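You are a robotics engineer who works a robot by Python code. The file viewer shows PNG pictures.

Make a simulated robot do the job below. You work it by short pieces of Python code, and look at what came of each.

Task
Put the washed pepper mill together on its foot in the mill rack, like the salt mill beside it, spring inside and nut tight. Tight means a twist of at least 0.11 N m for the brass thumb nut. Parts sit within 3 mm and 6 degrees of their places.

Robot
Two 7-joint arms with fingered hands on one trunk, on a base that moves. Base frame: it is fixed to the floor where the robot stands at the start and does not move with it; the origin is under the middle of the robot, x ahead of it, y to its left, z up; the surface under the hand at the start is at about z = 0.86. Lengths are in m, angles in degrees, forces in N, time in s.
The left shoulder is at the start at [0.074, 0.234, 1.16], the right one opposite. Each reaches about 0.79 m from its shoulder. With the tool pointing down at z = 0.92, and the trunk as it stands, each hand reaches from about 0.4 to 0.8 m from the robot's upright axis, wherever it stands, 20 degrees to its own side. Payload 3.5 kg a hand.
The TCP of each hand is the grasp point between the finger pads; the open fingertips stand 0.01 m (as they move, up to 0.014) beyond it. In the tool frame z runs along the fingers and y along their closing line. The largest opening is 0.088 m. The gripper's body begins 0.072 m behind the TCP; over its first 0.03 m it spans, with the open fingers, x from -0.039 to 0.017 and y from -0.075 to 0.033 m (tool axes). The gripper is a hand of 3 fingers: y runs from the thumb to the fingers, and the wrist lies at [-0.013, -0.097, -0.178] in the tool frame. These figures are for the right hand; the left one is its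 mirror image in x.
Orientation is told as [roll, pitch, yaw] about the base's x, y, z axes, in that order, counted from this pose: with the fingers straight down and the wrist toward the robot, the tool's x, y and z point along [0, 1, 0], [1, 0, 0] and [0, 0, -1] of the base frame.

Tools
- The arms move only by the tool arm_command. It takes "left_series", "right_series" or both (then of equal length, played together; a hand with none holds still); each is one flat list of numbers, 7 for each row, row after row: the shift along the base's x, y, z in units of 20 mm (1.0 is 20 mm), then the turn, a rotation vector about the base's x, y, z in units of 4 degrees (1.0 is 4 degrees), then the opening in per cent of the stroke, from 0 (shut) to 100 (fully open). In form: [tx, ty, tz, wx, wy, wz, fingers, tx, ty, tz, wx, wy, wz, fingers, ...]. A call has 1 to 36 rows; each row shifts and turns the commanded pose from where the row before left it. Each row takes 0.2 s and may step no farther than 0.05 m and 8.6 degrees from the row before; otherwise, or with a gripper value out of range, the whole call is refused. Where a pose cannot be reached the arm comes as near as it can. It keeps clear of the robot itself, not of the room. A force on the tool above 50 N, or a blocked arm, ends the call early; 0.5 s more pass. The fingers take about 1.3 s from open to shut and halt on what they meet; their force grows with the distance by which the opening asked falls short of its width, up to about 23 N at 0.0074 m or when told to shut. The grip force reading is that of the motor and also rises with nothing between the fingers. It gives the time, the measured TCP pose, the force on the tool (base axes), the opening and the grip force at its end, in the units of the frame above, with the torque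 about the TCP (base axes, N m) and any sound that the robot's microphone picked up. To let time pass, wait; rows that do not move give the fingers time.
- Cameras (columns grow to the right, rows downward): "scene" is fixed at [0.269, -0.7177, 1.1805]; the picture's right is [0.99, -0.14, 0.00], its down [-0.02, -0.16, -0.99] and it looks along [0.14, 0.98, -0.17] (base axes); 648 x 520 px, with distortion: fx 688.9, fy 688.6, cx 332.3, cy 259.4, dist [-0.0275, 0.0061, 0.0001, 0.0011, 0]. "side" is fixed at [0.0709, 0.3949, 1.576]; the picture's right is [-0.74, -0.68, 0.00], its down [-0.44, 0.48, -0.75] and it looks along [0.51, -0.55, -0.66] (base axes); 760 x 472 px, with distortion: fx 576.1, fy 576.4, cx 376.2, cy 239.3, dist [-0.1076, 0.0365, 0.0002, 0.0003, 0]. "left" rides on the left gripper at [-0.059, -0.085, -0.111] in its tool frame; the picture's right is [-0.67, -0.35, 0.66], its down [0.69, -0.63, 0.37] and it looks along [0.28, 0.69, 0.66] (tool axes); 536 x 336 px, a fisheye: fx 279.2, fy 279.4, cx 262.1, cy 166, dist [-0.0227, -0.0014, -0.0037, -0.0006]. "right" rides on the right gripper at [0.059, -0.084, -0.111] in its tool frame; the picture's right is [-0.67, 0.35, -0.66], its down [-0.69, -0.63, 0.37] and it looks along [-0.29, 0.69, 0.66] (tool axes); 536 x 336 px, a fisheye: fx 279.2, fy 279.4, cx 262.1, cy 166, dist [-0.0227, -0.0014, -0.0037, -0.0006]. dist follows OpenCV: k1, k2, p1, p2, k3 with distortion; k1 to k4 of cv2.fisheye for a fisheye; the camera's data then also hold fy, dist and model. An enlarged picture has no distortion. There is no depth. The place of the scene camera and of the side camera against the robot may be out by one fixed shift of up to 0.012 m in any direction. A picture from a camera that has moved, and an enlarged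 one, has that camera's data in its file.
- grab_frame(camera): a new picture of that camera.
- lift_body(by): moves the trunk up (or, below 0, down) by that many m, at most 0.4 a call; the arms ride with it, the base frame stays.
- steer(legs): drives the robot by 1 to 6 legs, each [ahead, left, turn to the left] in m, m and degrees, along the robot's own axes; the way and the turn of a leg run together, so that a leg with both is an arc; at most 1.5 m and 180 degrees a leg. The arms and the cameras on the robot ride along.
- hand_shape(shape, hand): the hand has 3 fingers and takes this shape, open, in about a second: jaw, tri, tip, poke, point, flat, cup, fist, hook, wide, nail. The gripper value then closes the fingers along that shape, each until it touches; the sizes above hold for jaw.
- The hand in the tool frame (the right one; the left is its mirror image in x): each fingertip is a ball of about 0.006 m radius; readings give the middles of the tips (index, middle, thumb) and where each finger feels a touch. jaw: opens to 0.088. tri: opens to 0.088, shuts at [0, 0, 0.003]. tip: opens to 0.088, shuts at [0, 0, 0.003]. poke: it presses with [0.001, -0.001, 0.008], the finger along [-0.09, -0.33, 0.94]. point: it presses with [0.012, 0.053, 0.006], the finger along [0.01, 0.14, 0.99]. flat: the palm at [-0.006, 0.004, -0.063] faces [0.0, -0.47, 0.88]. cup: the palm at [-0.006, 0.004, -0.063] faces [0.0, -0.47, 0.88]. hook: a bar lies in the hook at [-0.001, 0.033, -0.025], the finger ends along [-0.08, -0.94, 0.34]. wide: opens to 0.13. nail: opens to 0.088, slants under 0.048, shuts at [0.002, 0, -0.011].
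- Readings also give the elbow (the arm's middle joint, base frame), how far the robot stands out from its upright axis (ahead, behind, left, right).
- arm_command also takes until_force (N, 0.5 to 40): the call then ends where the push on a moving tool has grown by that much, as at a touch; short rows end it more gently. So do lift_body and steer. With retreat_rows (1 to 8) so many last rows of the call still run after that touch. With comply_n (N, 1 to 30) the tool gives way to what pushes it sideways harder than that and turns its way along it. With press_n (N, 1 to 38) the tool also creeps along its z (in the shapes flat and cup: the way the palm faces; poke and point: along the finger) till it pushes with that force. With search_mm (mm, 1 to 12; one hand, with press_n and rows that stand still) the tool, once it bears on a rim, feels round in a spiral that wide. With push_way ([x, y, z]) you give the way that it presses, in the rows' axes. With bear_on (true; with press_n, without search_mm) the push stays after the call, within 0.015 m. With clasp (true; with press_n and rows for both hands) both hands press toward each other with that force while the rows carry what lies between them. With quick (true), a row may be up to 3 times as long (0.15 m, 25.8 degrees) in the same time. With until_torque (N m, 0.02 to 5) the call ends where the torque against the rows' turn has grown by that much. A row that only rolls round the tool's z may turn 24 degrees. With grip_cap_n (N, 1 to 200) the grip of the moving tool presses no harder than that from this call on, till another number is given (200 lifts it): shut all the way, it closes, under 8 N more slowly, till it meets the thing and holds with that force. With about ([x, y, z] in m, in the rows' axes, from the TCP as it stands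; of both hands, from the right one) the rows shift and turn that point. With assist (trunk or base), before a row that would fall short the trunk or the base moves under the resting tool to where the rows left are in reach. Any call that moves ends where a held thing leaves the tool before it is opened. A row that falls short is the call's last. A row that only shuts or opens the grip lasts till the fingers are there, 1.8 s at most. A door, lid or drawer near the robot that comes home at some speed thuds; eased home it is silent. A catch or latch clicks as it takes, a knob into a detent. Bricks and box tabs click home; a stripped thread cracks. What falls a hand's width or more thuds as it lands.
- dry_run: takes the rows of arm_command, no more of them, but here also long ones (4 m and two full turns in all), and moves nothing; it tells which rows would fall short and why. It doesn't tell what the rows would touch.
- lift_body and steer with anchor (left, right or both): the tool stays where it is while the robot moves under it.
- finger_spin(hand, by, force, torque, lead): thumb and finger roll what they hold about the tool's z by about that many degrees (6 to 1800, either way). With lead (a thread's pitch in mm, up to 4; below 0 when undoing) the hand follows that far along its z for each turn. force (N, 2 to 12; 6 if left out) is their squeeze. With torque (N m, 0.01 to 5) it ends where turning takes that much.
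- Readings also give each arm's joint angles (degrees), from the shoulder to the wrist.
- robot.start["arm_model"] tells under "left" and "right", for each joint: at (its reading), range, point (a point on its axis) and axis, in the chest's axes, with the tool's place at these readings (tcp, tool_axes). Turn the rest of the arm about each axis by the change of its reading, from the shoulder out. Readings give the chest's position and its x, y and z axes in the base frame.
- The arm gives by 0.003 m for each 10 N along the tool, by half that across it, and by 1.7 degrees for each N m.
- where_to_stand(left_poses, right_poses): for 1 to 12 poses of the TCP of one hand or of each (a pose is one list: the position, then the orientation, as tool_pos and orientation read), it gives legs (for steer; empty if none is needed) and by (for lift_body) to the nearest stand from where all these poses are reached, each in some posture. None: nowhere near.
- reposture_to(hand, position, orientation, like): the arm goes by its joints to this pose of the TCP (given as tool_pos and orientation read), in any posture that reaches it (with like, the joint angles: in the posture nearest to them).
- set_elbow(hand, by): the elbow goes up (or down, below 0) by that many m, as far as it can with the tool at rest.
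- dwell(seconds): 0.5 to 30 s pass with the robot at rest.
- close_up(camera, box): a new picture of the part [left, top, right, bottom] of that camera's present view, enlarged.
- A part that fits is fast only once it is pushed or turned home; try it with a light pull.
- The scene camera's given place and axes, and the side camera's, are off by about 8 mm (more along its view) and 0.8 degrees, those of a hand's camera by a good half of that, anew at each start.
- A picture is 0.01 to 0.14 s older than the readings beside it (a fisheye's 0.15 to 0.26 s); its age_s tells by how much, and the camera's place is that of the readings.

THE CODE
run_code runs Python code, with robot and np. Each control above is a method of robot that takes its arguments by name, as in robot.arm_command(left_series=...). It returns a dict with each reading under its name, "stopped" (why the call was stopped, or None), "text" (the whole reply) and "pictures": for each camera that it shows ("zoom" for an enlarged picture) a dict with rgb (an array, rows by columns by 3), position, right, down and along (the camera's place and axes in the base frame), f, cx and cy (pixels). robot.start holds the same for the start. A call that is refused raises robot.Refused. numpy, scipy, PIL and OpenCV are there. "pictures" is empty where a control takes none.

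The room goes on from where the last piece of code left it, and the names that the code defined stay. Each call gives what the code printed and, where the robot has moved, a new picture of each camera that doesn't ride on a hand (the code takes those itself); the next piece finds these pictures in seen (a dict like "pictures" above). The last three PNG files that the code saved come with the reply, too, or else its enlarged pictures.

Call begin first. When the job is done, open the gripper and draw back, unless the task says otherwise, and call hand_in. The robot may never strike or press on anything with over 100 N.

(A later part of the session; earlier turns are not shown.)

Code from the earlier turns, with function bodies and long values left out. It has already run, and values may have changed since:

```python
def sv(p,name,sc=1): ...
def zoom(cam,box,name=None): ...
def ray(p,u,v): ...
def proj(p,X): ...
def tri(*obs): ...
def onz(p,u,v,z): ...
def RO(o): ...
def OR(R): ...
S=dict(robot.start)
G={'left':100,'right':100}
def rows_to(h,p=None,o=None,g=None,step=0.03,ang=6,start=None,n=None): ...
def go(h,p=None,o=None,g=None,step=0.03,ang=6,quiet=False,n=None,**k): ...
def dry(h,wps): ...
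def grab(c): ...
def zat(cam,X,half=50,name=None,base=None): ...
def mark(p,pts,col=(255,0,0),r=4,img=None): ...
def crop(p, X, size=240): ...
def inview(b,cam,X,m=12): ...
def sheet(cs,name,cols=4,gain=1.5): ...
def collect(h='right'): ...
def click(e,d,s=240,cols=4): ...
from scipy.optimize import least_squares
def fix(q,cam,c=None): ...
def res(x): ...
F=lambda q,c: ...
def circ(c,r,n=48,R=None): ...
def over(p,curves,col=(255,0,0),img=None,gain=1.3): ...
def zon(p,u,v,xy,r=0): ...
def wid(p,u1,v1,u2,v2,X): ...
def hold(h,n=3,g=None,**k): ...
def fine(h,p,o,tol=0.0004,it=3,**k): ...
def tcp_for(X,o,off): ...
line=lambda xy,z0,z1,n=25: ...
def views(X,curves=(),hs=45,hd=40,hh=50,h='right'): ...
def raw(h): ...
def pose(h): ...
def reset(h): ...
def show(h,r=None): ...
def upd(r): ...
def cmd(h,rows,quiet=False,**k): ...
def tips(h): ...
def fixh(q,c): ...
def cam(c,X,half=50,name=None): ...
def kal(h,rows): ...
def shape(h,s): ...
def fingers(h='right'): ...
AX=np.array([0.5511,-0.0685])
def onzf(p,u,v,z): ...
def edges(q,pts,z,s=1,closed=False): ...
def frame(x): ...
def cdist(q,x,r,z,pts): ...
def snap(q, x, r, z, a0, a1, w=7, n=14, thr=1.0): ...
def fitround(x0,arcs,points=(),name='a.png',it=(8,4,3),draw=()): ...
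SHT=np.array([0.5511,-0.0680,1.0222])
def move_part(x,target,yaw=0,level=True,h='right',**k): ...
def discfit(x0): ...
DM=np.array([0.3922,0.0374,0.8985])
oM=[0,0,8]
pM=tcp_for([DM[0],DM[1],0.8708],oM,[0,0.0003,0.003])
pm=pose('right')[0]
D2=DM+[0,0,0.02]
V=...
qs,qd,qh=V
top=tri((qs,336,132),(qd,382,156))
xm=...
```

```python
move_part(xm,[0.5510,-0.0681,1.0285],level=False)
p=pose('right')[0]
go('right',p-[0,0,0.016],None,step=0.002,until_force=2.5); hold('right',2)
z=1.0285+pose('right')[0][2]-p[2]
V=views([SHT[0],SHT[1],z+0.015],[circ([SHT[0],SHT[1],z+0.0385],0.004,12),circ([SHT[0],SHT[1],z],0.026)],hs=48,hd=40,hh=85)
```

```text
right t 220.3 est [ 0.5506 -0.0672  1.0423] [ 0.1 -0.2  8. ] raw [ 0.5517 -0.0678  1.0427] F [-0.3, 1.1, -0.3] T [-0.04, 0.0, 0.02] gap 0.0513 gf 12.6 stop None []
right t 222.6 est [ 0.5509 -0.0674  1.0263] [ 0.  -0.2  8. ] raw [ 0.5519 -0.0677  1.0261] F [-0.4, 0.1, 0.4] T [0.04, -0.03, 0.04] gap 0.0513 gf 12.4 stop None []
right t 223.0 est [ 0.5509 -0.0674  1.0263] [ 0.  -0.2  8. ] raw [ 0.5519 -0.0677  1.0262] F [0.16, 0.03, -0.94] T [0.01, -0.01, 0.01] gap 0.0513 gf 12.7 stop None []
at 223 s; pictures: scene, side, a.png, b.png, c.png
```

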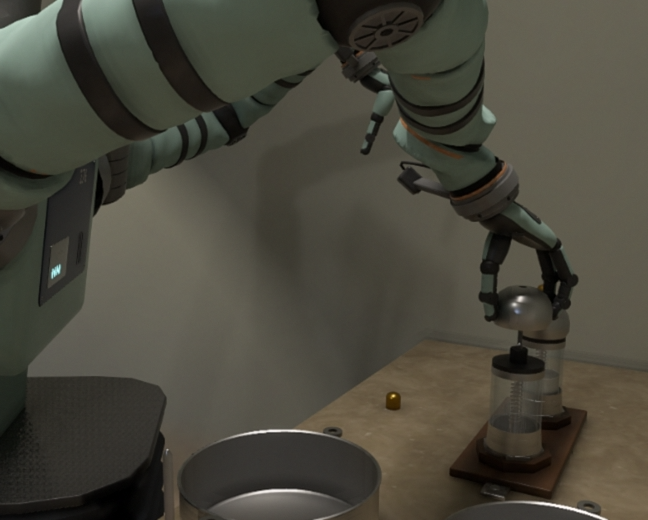

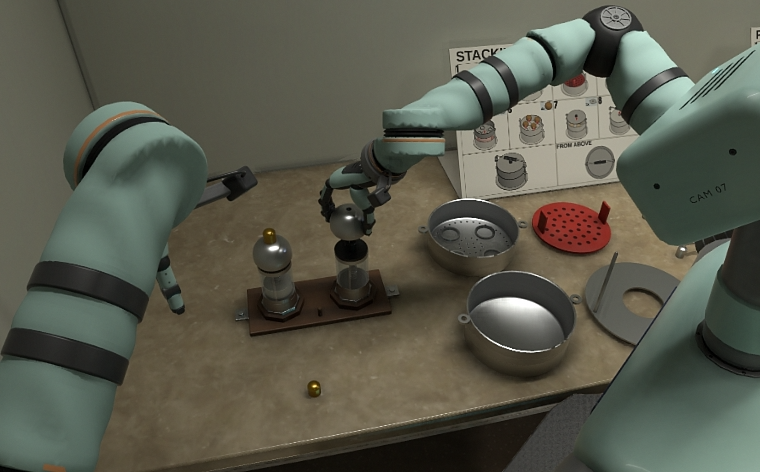

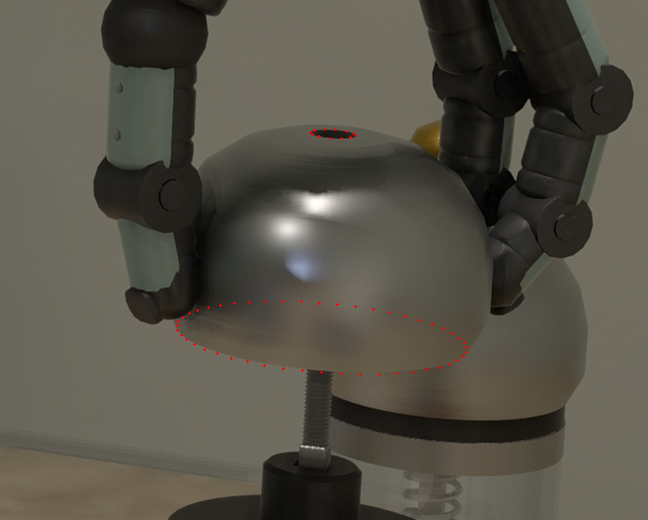

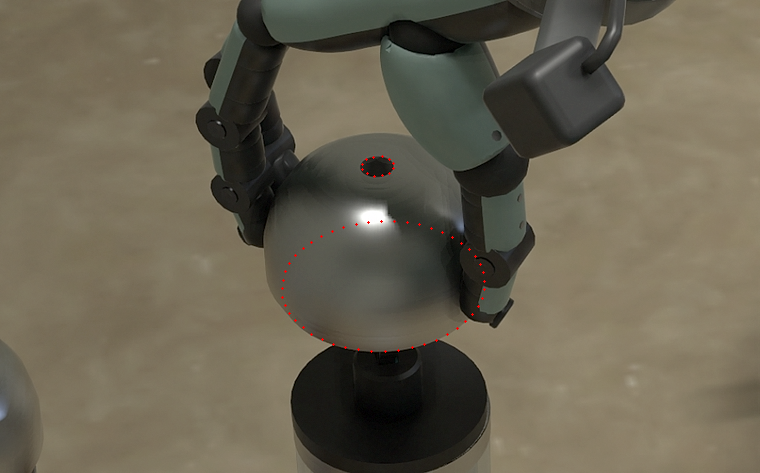

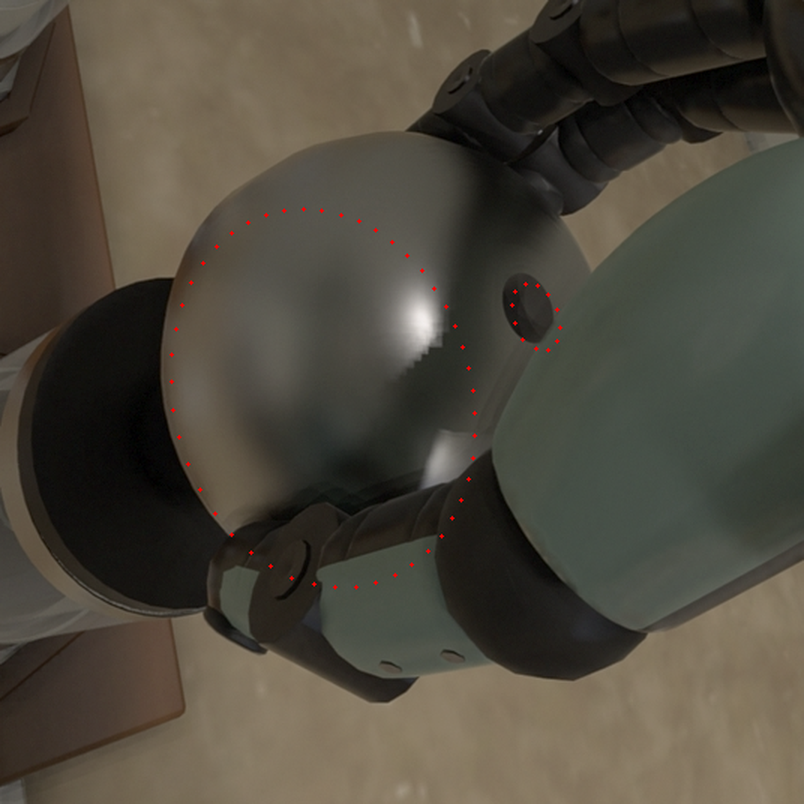

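```python
p=pose('right')[0]; z0=z
go('right',p-[0,0,0.032],None,step=0.0016,until_force=3)
if not S['stopped']: go('right',p-[0,0,0.042],None,step=0.001,until_force=3)
hold('right',3); fingers()
z=z0+pose('right')[0][2]-p[2]; print(z)
V=views([SHT[0],SHT[1],z+0.018],[circ([SHT[0],SHT[1],0.9735+0.0385],0.004,12),circ([SHT[0],SHT[1],0.9735],0.026)],hs=48,hd=40,hh=85)
```

```text
right t 227.7 est [ 0.5508 -0.0674  0.9944] [ 0.1 -0.2  8. ] raw [ 0.5505 -0.0675  0.9946] F [0.2, -1.2, -0.8] T [0.0, 0.02, -0.03] gap 0.0513 gf 12.6 stop None []
right t 230.1 est [ 0.5509 -0.0672  0.9848] [ 0.  -0.2  8. ] raw [ 0.5507 -0.0666  0.9867] F [-1.3, 0.8, 1.2] T [-0.02, 0.05, 0.02] gap 0.051 gf 12.8 stop None []
right t 230.8 est [ 0.5509 -0.0672  0.9848] [ 0.  -0.2  8. ] raw [ 0.5507 -0.0666  0.9865] F [0.21, 0.12, 2.36] T [-0.03, 0.05, 0.0] gap 0.051 gf 13.3 stop None []
gap 0.051 gf 13.3 tips [[0.007, 0.031, 0.0038], [-0.0069, 0.0304, 0.0027], [0.0001, -0.0328, 0.002]] touch [[0.0056, 0.028, 0.003], [-0.0076, 0.0276, 0.0033], [-0.0008, -0.0288, 0.002]]
0.970937527877753
at 231 s; pictures: scene, side, a.png, b.png, c.png
```

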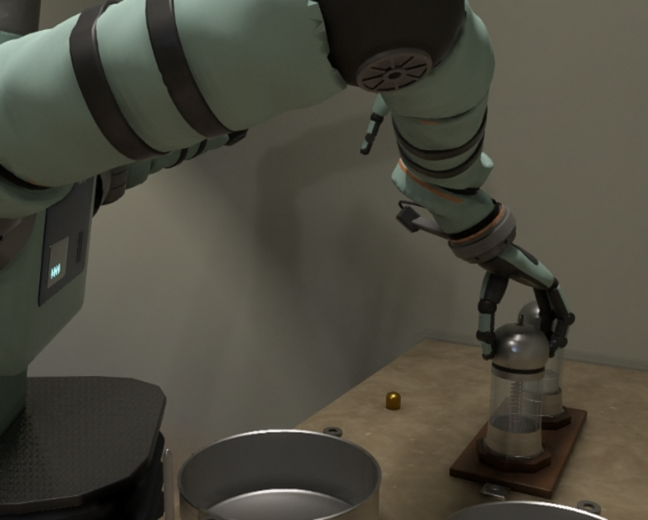

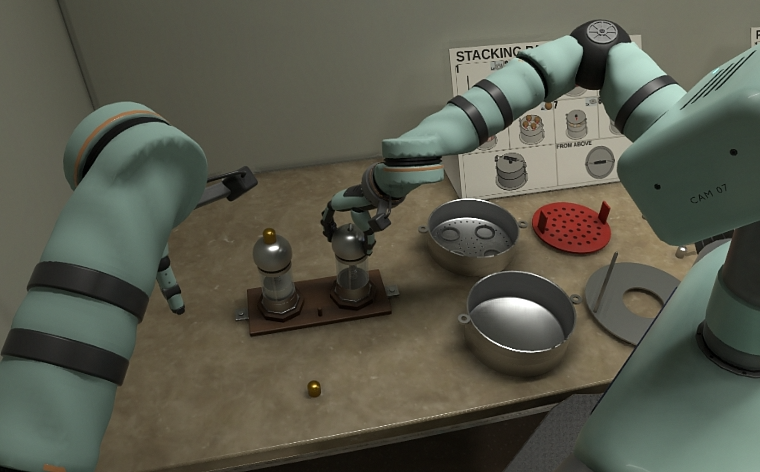

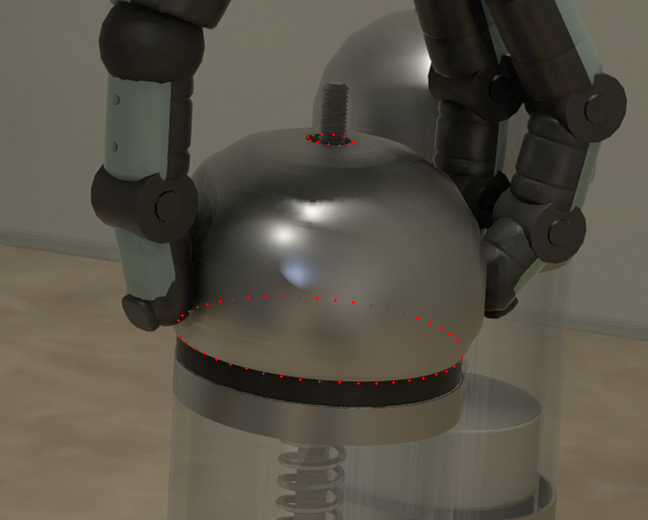

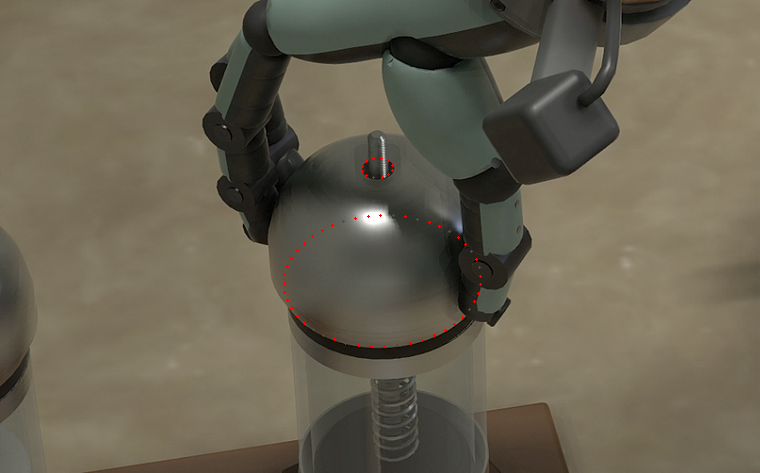

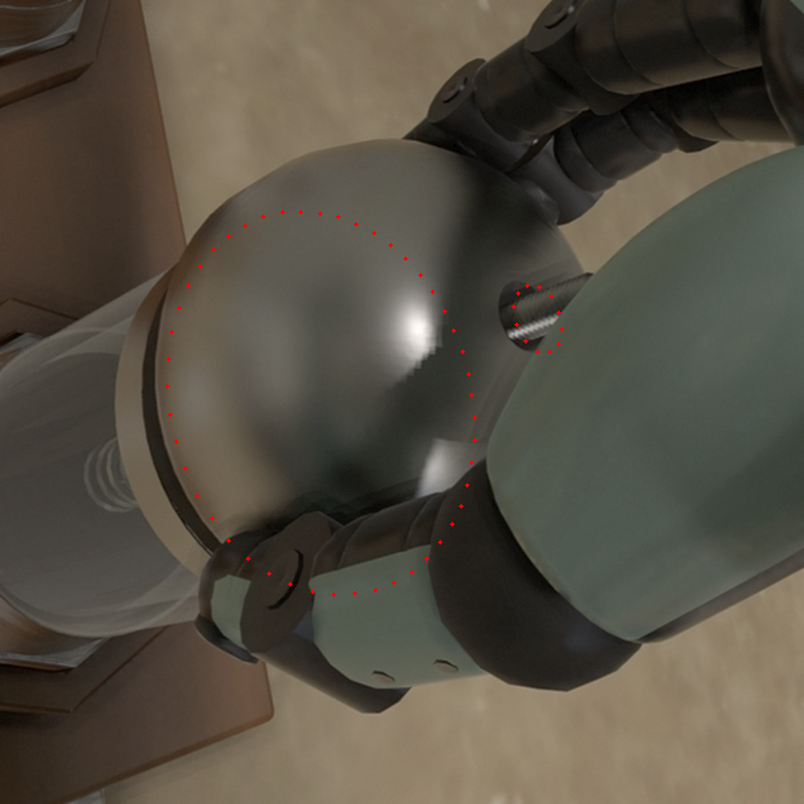

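```python
p=pose('right')[0]
go('right',p+[0,0,0.001],None,quiet=True)
hold('right',1,g=66,quiet=True); hold('right',1,g=82,quiet=True); hold('right',2); fingers()
go('right',[p[0],p[1],1.06],None,step=0.012)
go('right',[0.48,-0.01,1.06],[0,0,15],g=40)
NU=np.array([0.464,0.1026,0.860])
qs=cam('scene',NU+[0,0,.01],43); qd=cam('side',NU+[0,0,.01],39)
cv=[circ(NU,0.0094,16),circ(NU+[0,0,.015],0.0094,16),[NU+[0,0,0.0205]]]
sv(np.hstack([over(qs,cv)[140:380,204:444],over(qd,cv)[116:356,260:500]]),'a.png',2.5)
cam('scene',[AX[0],AX[1],1.0],45,'b.png')
```

```text
right t 233.1 est [ 0.5506 -0.0672  0.9857] [ 0.  -0.2  8. ] raw [ 0.5496 -0.0673  0.9854] F [0.04, 0.21, -0.07] T [-0.01, -0.03, -0.02] gap 0.0725 gf 0.0 stop None []
gap 0.0725 gf 0.0 tips [[0.0082, 0.0415, 0.0041], [-0.0064, 0.0419, 0.0036], [-0.0005, -0.0429, 0.0034]] touch None
right t 234.9 est [ 0.5511 -0.0673  1.0605] [ 0.1 -0.2  8. ] raw [ 0.5515 -0.0675  1.0619] F [-0.6, 0.8, -0.7] T [0.02, 0.0, 0.01] gap 0.0726 gf 0.0 stop None []
right t 236.2 est [ 0.48   -0.0107  1.0596] [-0.  -0.  14.9] raw [ 0.4799 -0.0119  1.0589] F [0.4, 0.4, -0.5] T [0.02, -0.02, 0.02] gap 0.0364 gf 0.0 stop None []
at 236 s; pictures: scene, side, a.png, b.png
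```

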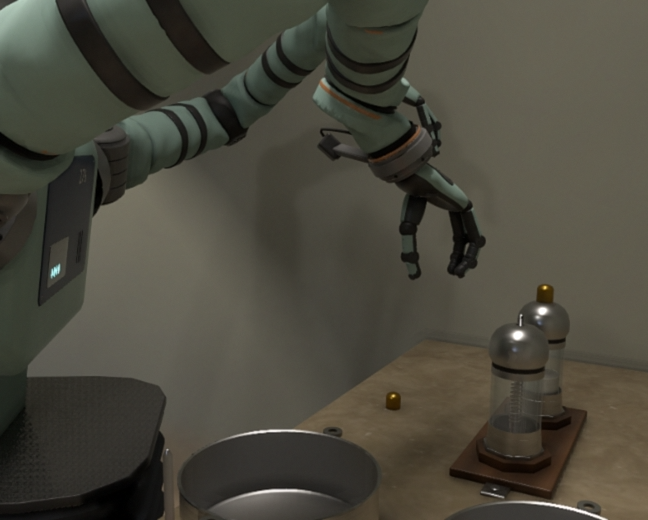

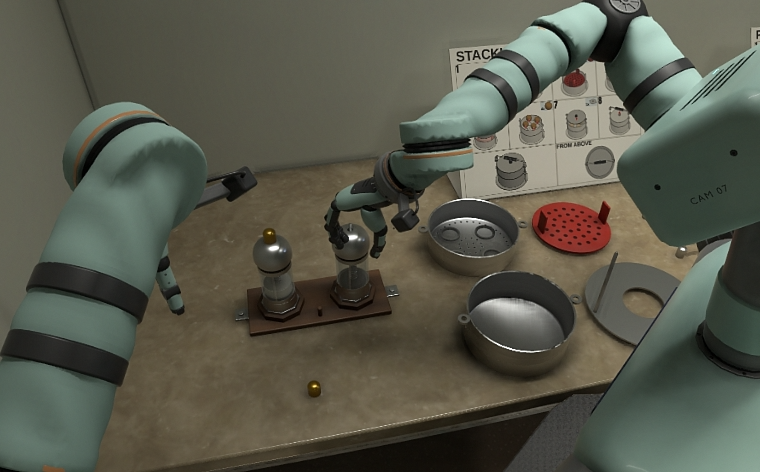

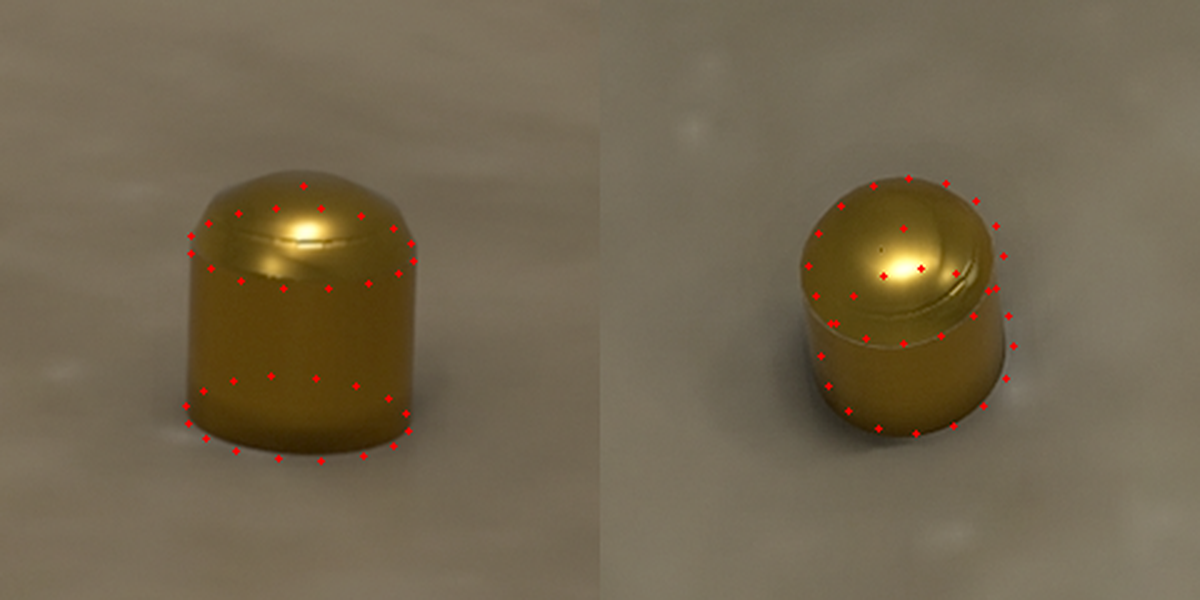

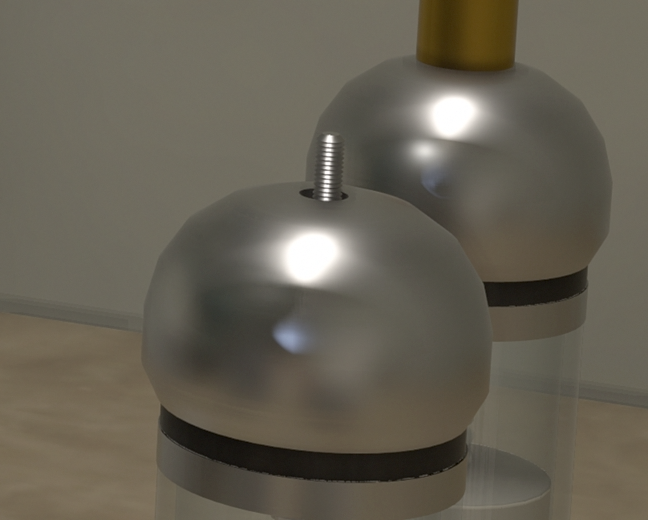

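```python
NU=np.array([0.4643,0.1035,0.860]); oN=[0,0,15]
pN=tcp_for([NU[0],NU[1],0.8703],oN,[0,0.0003,0.003])
go('right',[pN[0],pN[1]-0.02,0.97],oN,step=0.025)
go('right',[pN[0],pN[1],0.92],oN,step=0.015)
go('right',[pN[0],pN[1],0.895],oN,step=0.008)
go('right',pN+[0,0,0.0005],oN,step=0.006); hold('right',2)
cv=[circ(NU,0.0094,16),circ(NU+[0,0,.0155],0.0094,16),tips('right')]
V=views(NU+[0,0,.012],cv,hs=43,hd=39,hh=55)
```

```text
right t 238.0 est [0.4633 0.0835 0.97  ] [-0.   0.  14.9] raw [0.4625 0.0836 0.9701] F [-0.6, -0.3, -1.4] T [-0.02, -0.02, -0.02] gap 0.0344 gf 0.1 stop None []
right t 239.2 est [0.4645 0.1042 0.9198] [-0.   0.  14.9] raw [0.4653 0.1055 0.9195] F [0.1, 0.7, -0.1] T [0.02, -0.03, 0.01] gap 0.0344 gf 0.2 stop None []
right t 240.4 est [0.4642 0.1035 0.8948] [ 0.1  0.1 15. ] raw [0.4645 0.1038 0.8944] F [0.4, -0.1, 0.3] T [0.02, 0.03, -0.01] gap 0.0344 gf 0.0 stop None []
right t 241.4 est [0.4637 0.1038 0.8738] [ 0.1  0.1 15. ] raw [0.4629 0.1049 0.8737] F [-0.8, 0.2, 0.2] T [-0.05, -0.01, -0.02] gap 0.0344 gf 0.2 stop None []
right t 241.9 est [0.4637 0.1038 0.8738] [ 0.1  0.1 15. ] raw [0.4629 0.1049 0.8739] F [-0.36, -0.29, -0.12] T [0.02, -0.03, -0.03] gap 0.0344 gf 0.2 stop None []
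at 242 s; pictures: scene, side, a.png, b.png, c.png
```

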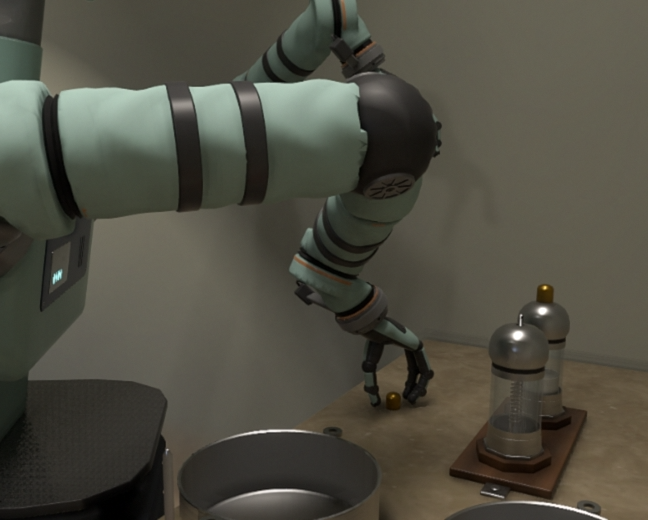

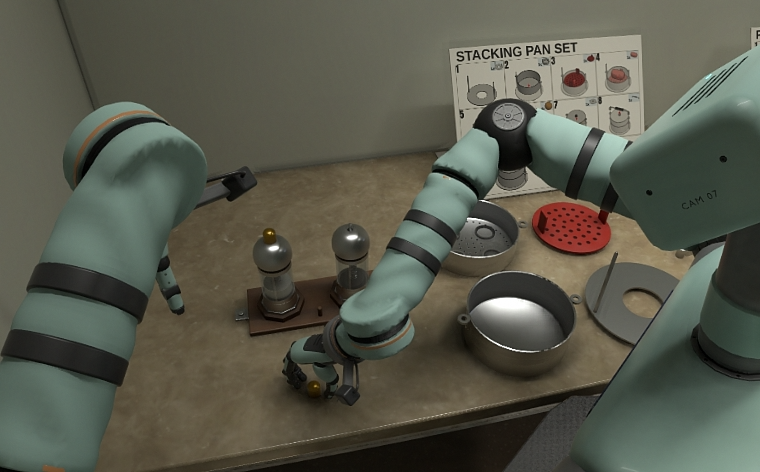

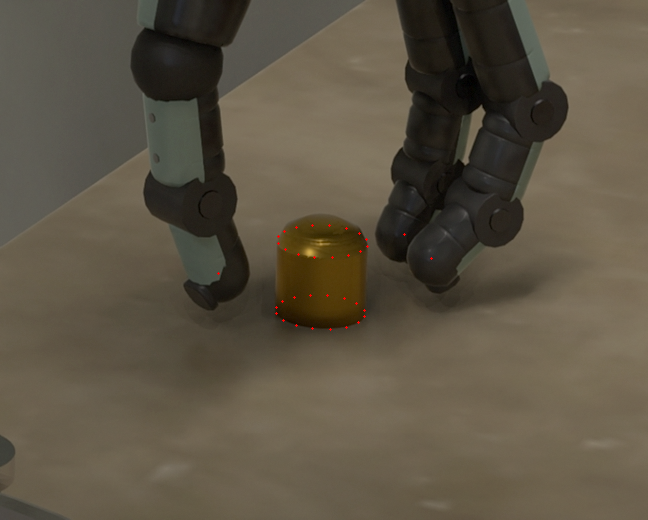

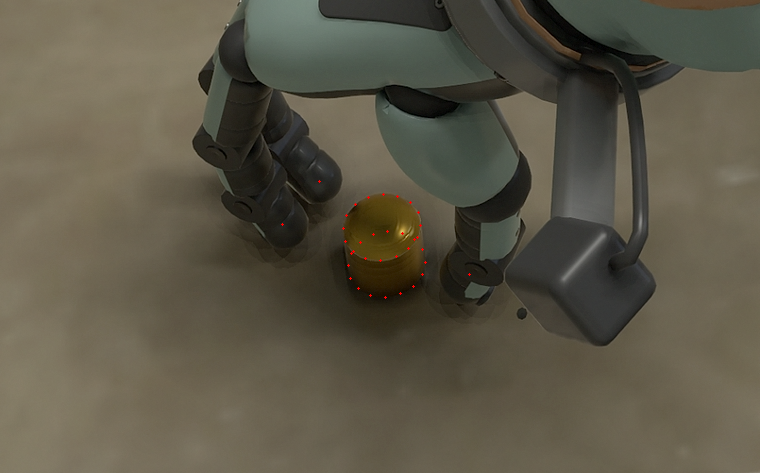

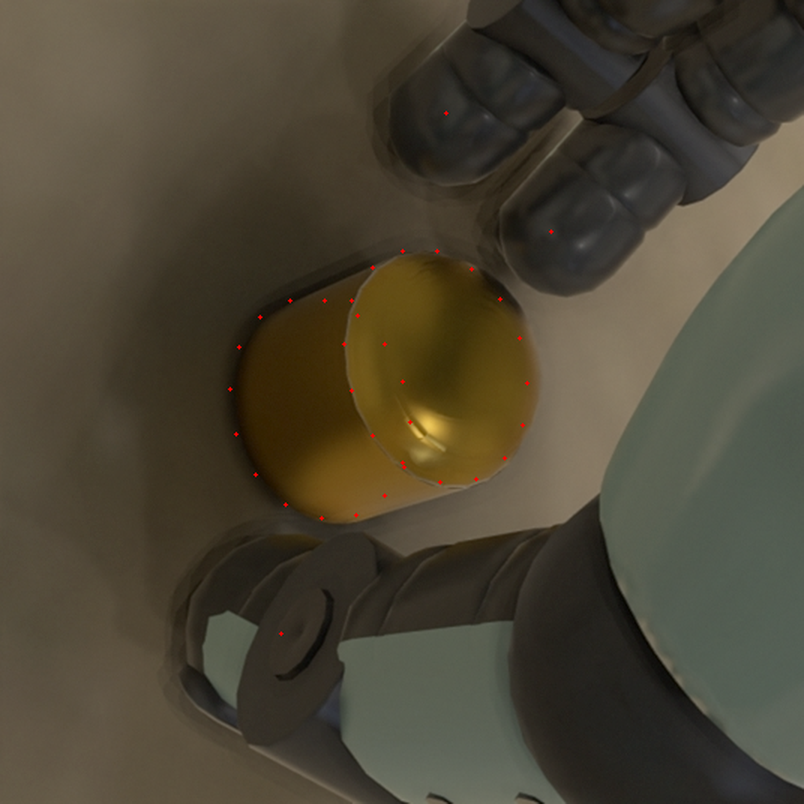

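```python
hold('right',1,g=26,quiet=True); hold('right',1,g=9,grip_cap_n=10,quiet=True); hold('right',3); fingers()
pn=pose('right')[0]; dzN=pn[2]-0.8605
go('right',pn+[0,0,0.02],None,step=0.005); fingers()
go('right',[0.47,0.07,0.98],None,step=0.02)
go('right',[0.48,-0.02,1.065],[0,0,25],step=0.02)
go('right',[SHT[0],SHT[1],1.065],[0,0,25],step=0.015)
go('right',[SHT[0],SHT[1],SHT[2]+0.007+dzN],[0,0,25],step=0.006); hold('right',2); fingers()
print(S.get("right joints allow a turn about the tool's z of"))
c=SHT+[0,0,0.007]
cv=[circ(c,0.0094,16),circ(c+[0,0,.015],0.0094,16)]
V=views(c+[0,0,.005],cv,hs=43,hd=39,hh=55)
```

```text
right t 245.1 est [0.4637 0.1038 0.8738] [ 0.1  0.1 15. ] raw [0.4629 0.105  0.8739] F [-0.08, -0.09, -0.21] T [-0.01, 0.01, 0.01] gap 0.012 gf 7.0 stop None []
gap 0.012 gf 7.0 tips [[0.0062, 0.0118, 0.0026], [-0.0069, 0.0107, 0.0039], [0.0014, -0.0117, 0.0022]] touch [[0.0042, 0.0088, 0.0029], [-0.0038, 0.0076, 0.0037], [0.0008, -0.008, 0.002]]
right t 246.5 est [0.464  0.1041 0.894 ] [ 0.1  0.1 15. ] raw [0.4649 0.1052 0.8948] F [-0.9, 0.9, 0.5] T [-0.01, 0.0, -0.02] gap 0.012 gf 6.6 stop None []
gap 0.012 gf 6.6 tips [[0.0062, 0.0118, 0.0026], [-0.0069, 0.0107, 0.0039], [0.0014, -0.0117, 0.0022]] touch [[0.0035, 0.0094, 0.0028], [-0.0044, 0.0082, 0.0036], [0.0011, -0.0084, 0.0011]]
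right t 248.0 est [0.4698 0.0693 0.9805] [ 0.1  0.1 15. ] raw [0.4694 0.0679 0.9813] F [-0.4, -0.6, -0.9] T [0.0, 0.01, -0.01] gap 0.012 gf 6.8 stop None []
right t 249.7 est [ 0.4799 -0.0199  1.0656] [ 0.  0. 25.] raw [ 0.4798 -0.0198  1.0663] F [0.1, 0.2, -0.2] T [-0.02, -0.03, -0.02] gap 0.0123 gf 6.8 stop None []
right t 251.5 est [ 0.551  -0.0686  1.0651] [-0. -0. 25.] raw [ 0.5509 -0.0695  1.0652] F [-0.2, 0.5, -0.5] T [0.01, -0.01, 0.0] gap 0.0109 gf 6.9 stop None []
right t 252.6 est [ 0.5515 -0.0681  1.0423] [-0. -0. 25.] raw [ 0.5522 -0.0682  1.0419] F [-0.4, 0.4, 0.6] T [-0.02, 0.0, 0.01] gap 0.0108 gf 6.7 stop None []
right t 253.1 est [ 0.5515 -0.0681  1.0423] [-0. -0. 25.] raw [ 0.5521 -0.0682  1.0421] F [-0.18, 0.07, -0.11] T [-0.03, 0.01, 0.0] gap 0.0108 gf 6.4 stop None []
gap 0.0108 gf 6.4 tips [[0.0075, 0.0121, 0.0029], [-0.0069, 0.0107, 0.0039], [0.0005, -0.0118, 0.0032]] touch [[0.005, 0.0099, 0.0036], [-0.0042, 0.0077, 0.004], [0.0012, -0.0084, 0.0015]]
[150.0, -10.0]
at 253 s; pictures: scene, side, a.png, b.png, c.png
```

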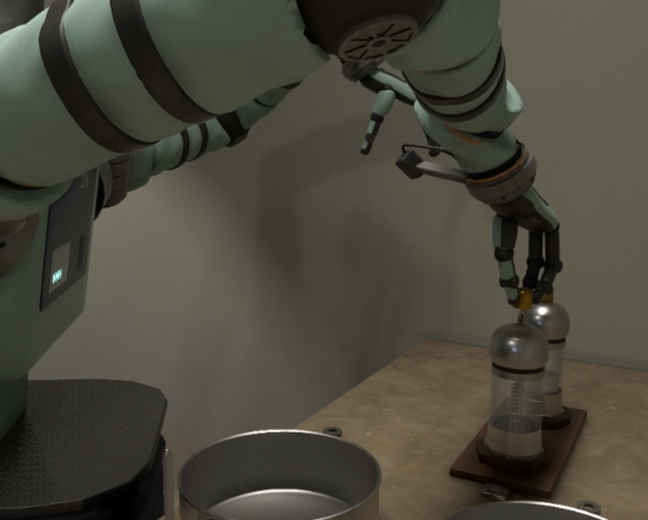

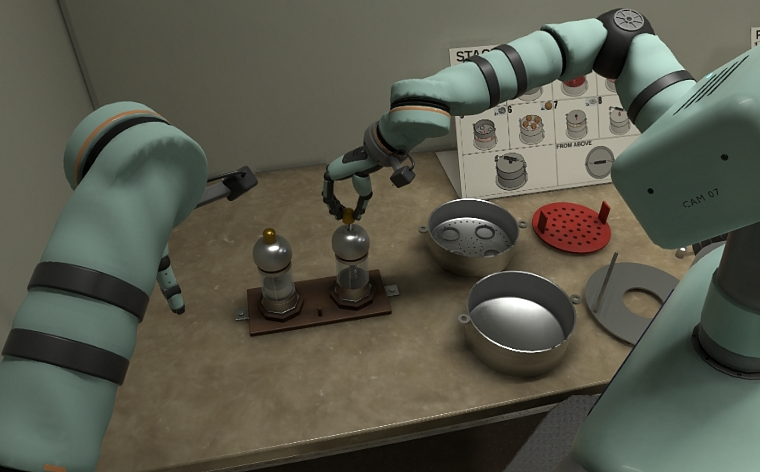

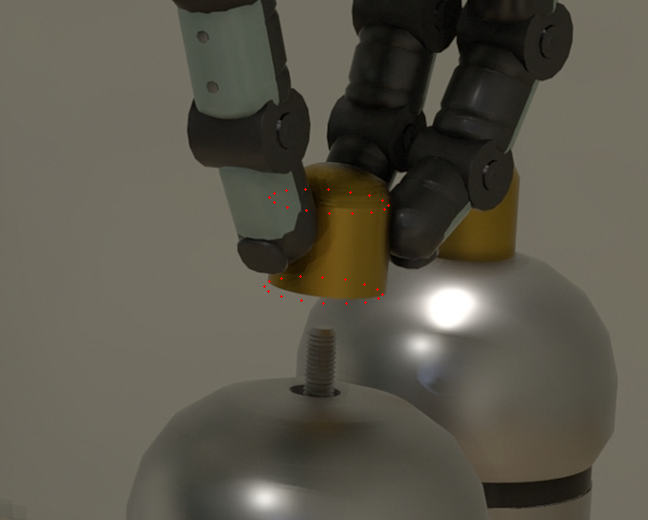

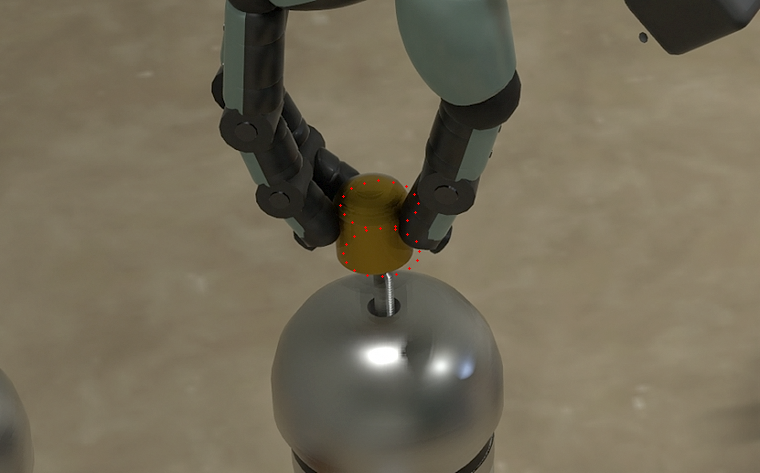

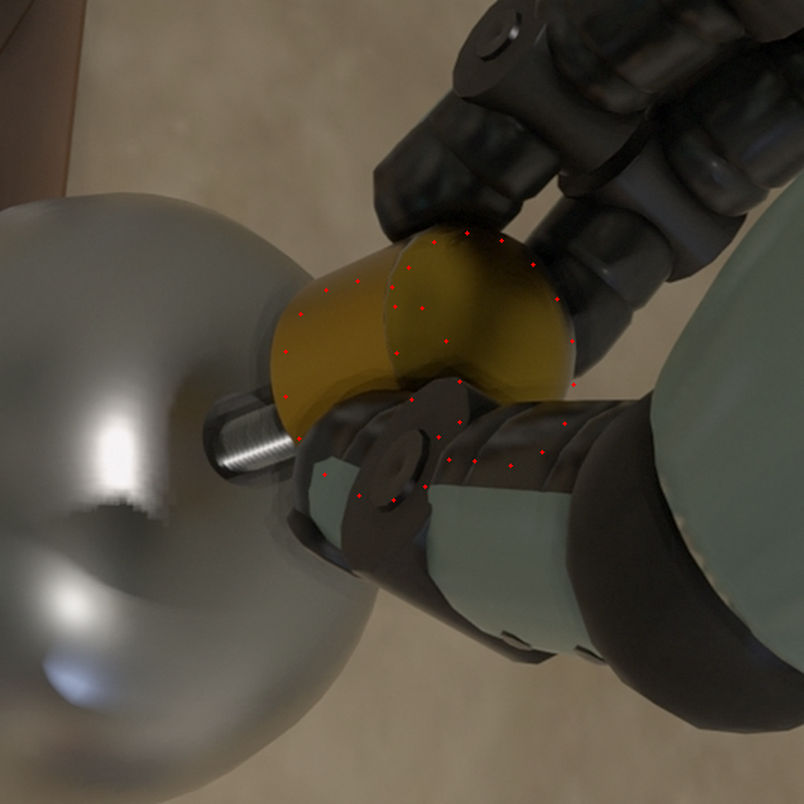

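```python
def nutfit(c0,qs=None,qd=None,a=(-75,75),b=(-75,75),w=(9,5,3)):
    qs=qs or cam('scene',np.array(c0)+[0,0,.005],43); qd=qd or cam('side',np.array(c0)+[0,0,.005],39)
    def yel(q):
        r=dict(q); f=q['rgb'].astype(float); y=np.clip((f[...,0]-f[...,2])/(f[...,0]+f[...,2]+10)*250,0,255); r['rgb']=np.stack([y]*3,2).astype(np.uint8); return r
    ys,yd=yel(qs),yel(qd); x=np.r_[c0,0,0]
    for ww in w:
        E=[snap(ys,x,.0094,0,*a,w=ww,n=20,thr=5),snap(yd,x,.0094,0,*b,w=ww,n=20,thr=5)]
        so=least_squares(lambda c:np.r_[cdist(ys,np.r_[c,0,0],.0094,0,E[0]),cdist(yd,np.r_[c,0,0],.0094,0,E[1])],x[:3],x_scale=.001,loss='soft_l1'); x[:3]=so.x
    print('nut bottom',x[:3],'rms',np.sqrt(np.mean(so.fun**2)).round(2),len(E[0]),len(E[1]))
    cv=[circ(x[:3],0.0094,16),circ(x[:3]+[0,0,.015],0.0094,16)]
    sv(np.hstack([over(qs,cv)[110:410,174:474],over(qd,cv)[86:386,230:530]]),'a.png',2)
    return x
xn=nutfit(c+[0.001,0.001,0.0008],V[0],V[1])
move_part(xn,SHT+[0,0,0.003],level=False,step=0.002); hold('right',2,quiet=True)
xn=nutfit(SHT+[0,0,0.003])
```

```text
nut bottom [ 0.5525 -0.0669  1.0298] rms 0.47 20 20
right t 254.1 est [ 0.5505 -0.069   1.0375] [-0. -0. 25.] raw [ 0.5516 -0.0684  1.0371] F [-0.4, -0.5, -0.5] T [0.0, 0.02, -0.01] gap 0.0108 gf 6.4 stop None []
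nut bottom [ 0.5515 -0.0673  1.024 ] rms 0.74 20 20
at 255 s; pictures: scene, side, a.png
```

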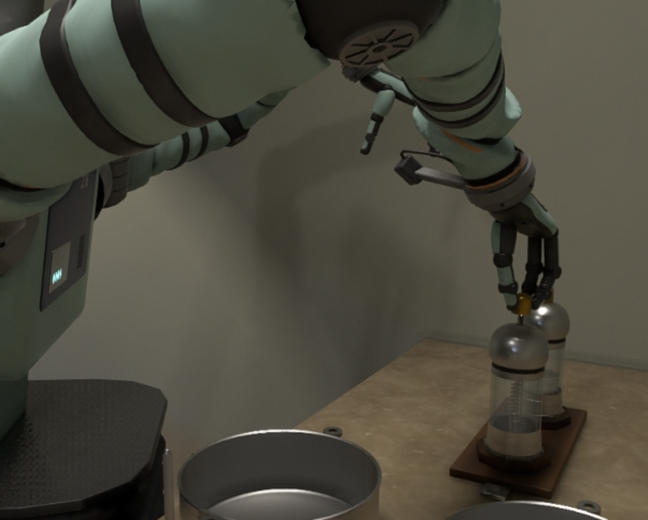

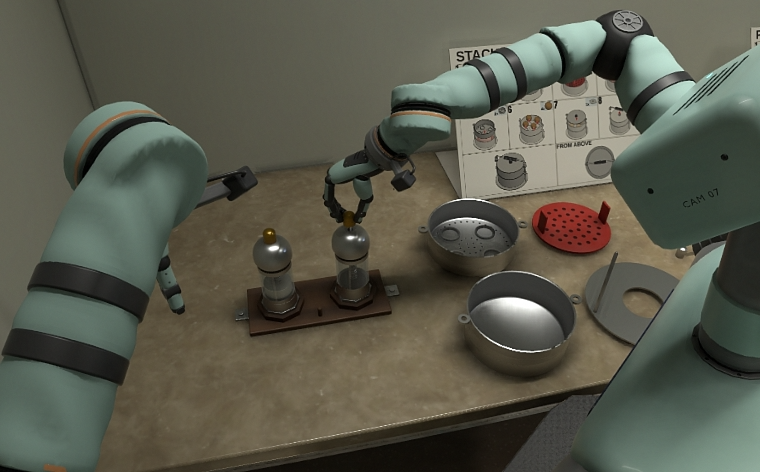

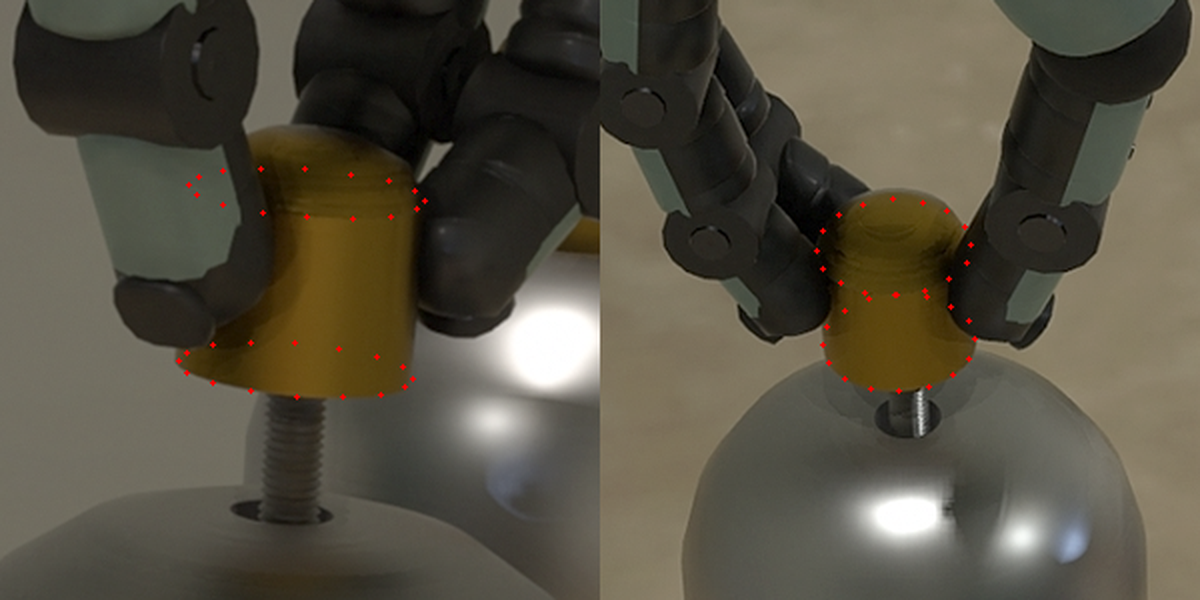

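```python
move_part(xn,SHT+[0,0,0.0015],level=False); hold('right',1,quiet=True)
xn=nutfit(SHT+[0,0,0.0015],w=(7,4,3))
p=pose('right')[0]; e=SHT-xn[:3]
go('right',p+[e[0]*.7,e[1]*.7,-0.009],None,step=0.0006,until_force=2.2); hold('right',3); fingers()
xn=nutfit([SHT[0],SHT[1],xn[2]+pose('right')[0][2]-p[2]],w=(12,5,3))
```

```text
right t 255.1 est [ 0.5499 -0.0695  1.0374] [-0. -0. 25.] raw [ 0.5492 -0.0688  1.0381] F [-0.3, -0.1, 0.8] T [-0.03, -0.01, 0.01] gap 0.0108 gf 6.5 stop None []
nut bottom [ 0.5505 -0.0685  1.0246] rms 0.74 20 20
right t 259.7 est [ 0.55   -0.0693  1.0282] [-0. -0. 25.] raw [ 0.5487 -0.0699  1.0274] F [1.1, -0.3, 1.0] T [0.0, -0.04, 0.02] gap 0.0126 gf 7.1 stop None []
right t 260.3 est [ 0.55   -0.0693  1.0282] [-0. -0. 25.] raw [ 0.5486 -0.0699  1.0274] F [1.21, 0.59, 1.54] T [-0.01, -0.02, 0.01] gap 0.0126 gf 7.6 stop None []
gap 0.0126 gf 7.6 tips [[0.0066, 0.014, 0.003], [-0.0084, 0.0104, 0.0043], [0.0011, -0.0118, 0.0024]] touch [[0.0037, 0.0105, 0.0029], [-0.0045, 0.0081, 0.0044], [0.0005, -0.0071, 0.0015]]
nut bottom [ 0.5504 -0.0683  1.0151] rms 0.63 20 20
at 260 s; pictures: scene, side, a.png
```

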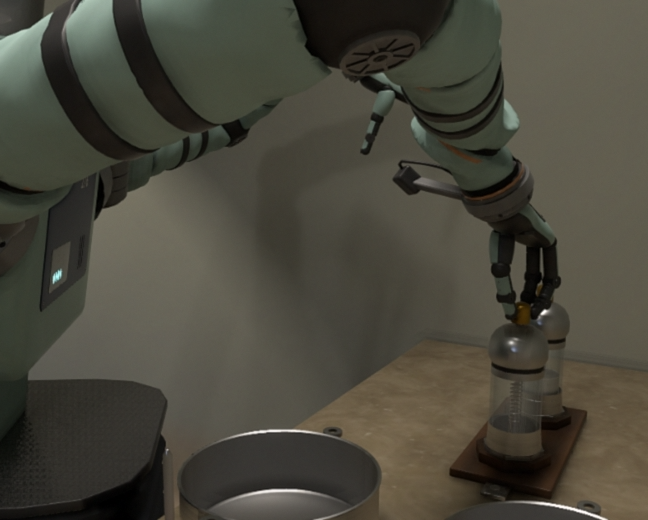

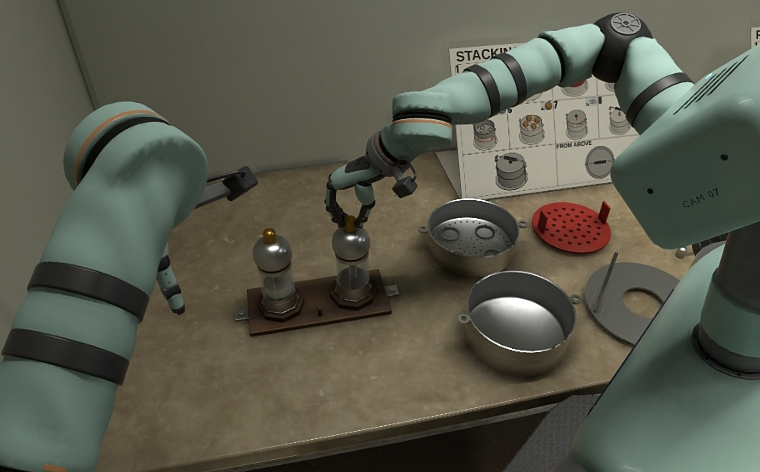

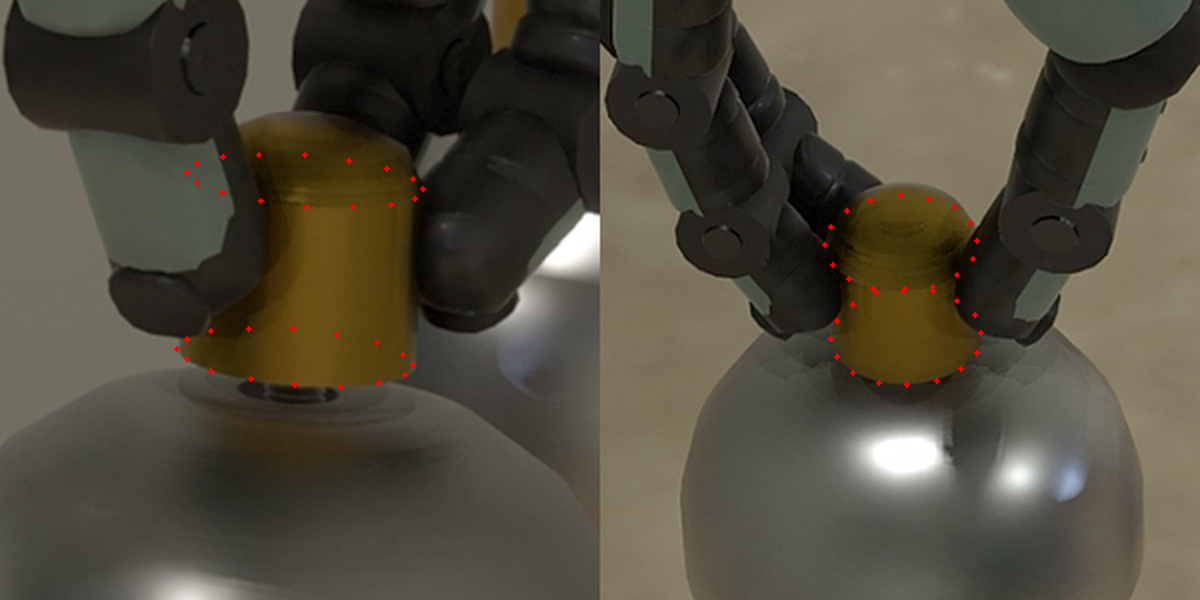

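```python
go('right',pose('right')[0]+[0.0005,0.0002,0],None); hold('right',3)
dry('right',[(pose('right')[0],[0,0,-20]),(pose('right')[0],[0,0,-65])])
r=cmd('right',[[0,0,0,0,0,-1.5,G['right']]]*15,about=[0.0005,0.0009,0],press_n=2.5,until_torque=0.12)
print(r['text'][:300]); hold('right',3); fingers()
xn=nutfit([SHT[0],SHT[1],1.0146],w=(8,5,3),a=(-60,60))
```

```text
right t 261.0 est [ 0.5505 -0.0691  1.0282] [-0. -0. 25.] raw [ 0.549  -0.0699  1.0274] F [1.7, -0.1, 2.0] T [0.01, -0.04, 0.01] gap 0.0125 gf 6.6 stop None []
right t 261.7 est [ 0.5502 -0.0693  1.028 ] [-0. -0. 25.] raw [ 0.5491 -0.0699  1.0274] F [1.02, 0.49, 1.6] T [0.01, -0.01, 0.04] gap 0.0121 gf 7.3 stop None []
every row is in reach
right fingertips at the last pose, as now bent (base frame): [[0.561, -0.078, 1.024], [0.547, -0.082, 1.023], [0.544, -0.058, 1.025]]
right t 265.2 est [ 0.5501 -0.0676  1.0285] [ -0.2   0.1 -64.9] raw [ 0.5501 -0.0676  1.0285] F [1.2, -0.4, 2.3] T [-0.05, -0.03, -0.01] gap 0.012 gf 10.5 stop None []
time_s: 265.2
left_tool_pos: [0.5004, 0.2572, 1.1811]
left_orientation: [-0.2, 0.1, 0.1]
left_ft_force: [0.0, 0.1, -0.1]
left_wrist_torque: [-0.03, -0.03, -0.04]
left_finger_gap: 0.0878
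left_grasp_force: 0.0
left_shape: jaw
left_fingertips: [[-0.0056, 0.049, 0.0018], [0.0087, 0.0502, 0.0031], [0.000
right t 266.0 est [ 0.5501 -0.0676  1.0285] [ -0.2   0.1 -64.9] raw [ 0.55   -0.0677  1.0284] F [0.94, -0.37, 2.37] T [-0.04, 0.01, 0.02] gap 0.0118 gf 10.1 stop None []
gap 0.0118 gf 10.1 tips [[0.0071, 0.0119, 0.003], [-0.0081, 0.0105, 0.0027], [0.0006, -0.0101, 0.0016]] touch [[0.0059, 0.0099, 0.0025], [-0.0055, 0.008, 0.0045], [-0.0001, -0.0066, 0.0023]]
nut bottom [ 0.5507 -0.0681  1.0148] rms 0.79 19 13
at 266 s; pictures: scene, side, a.png
```

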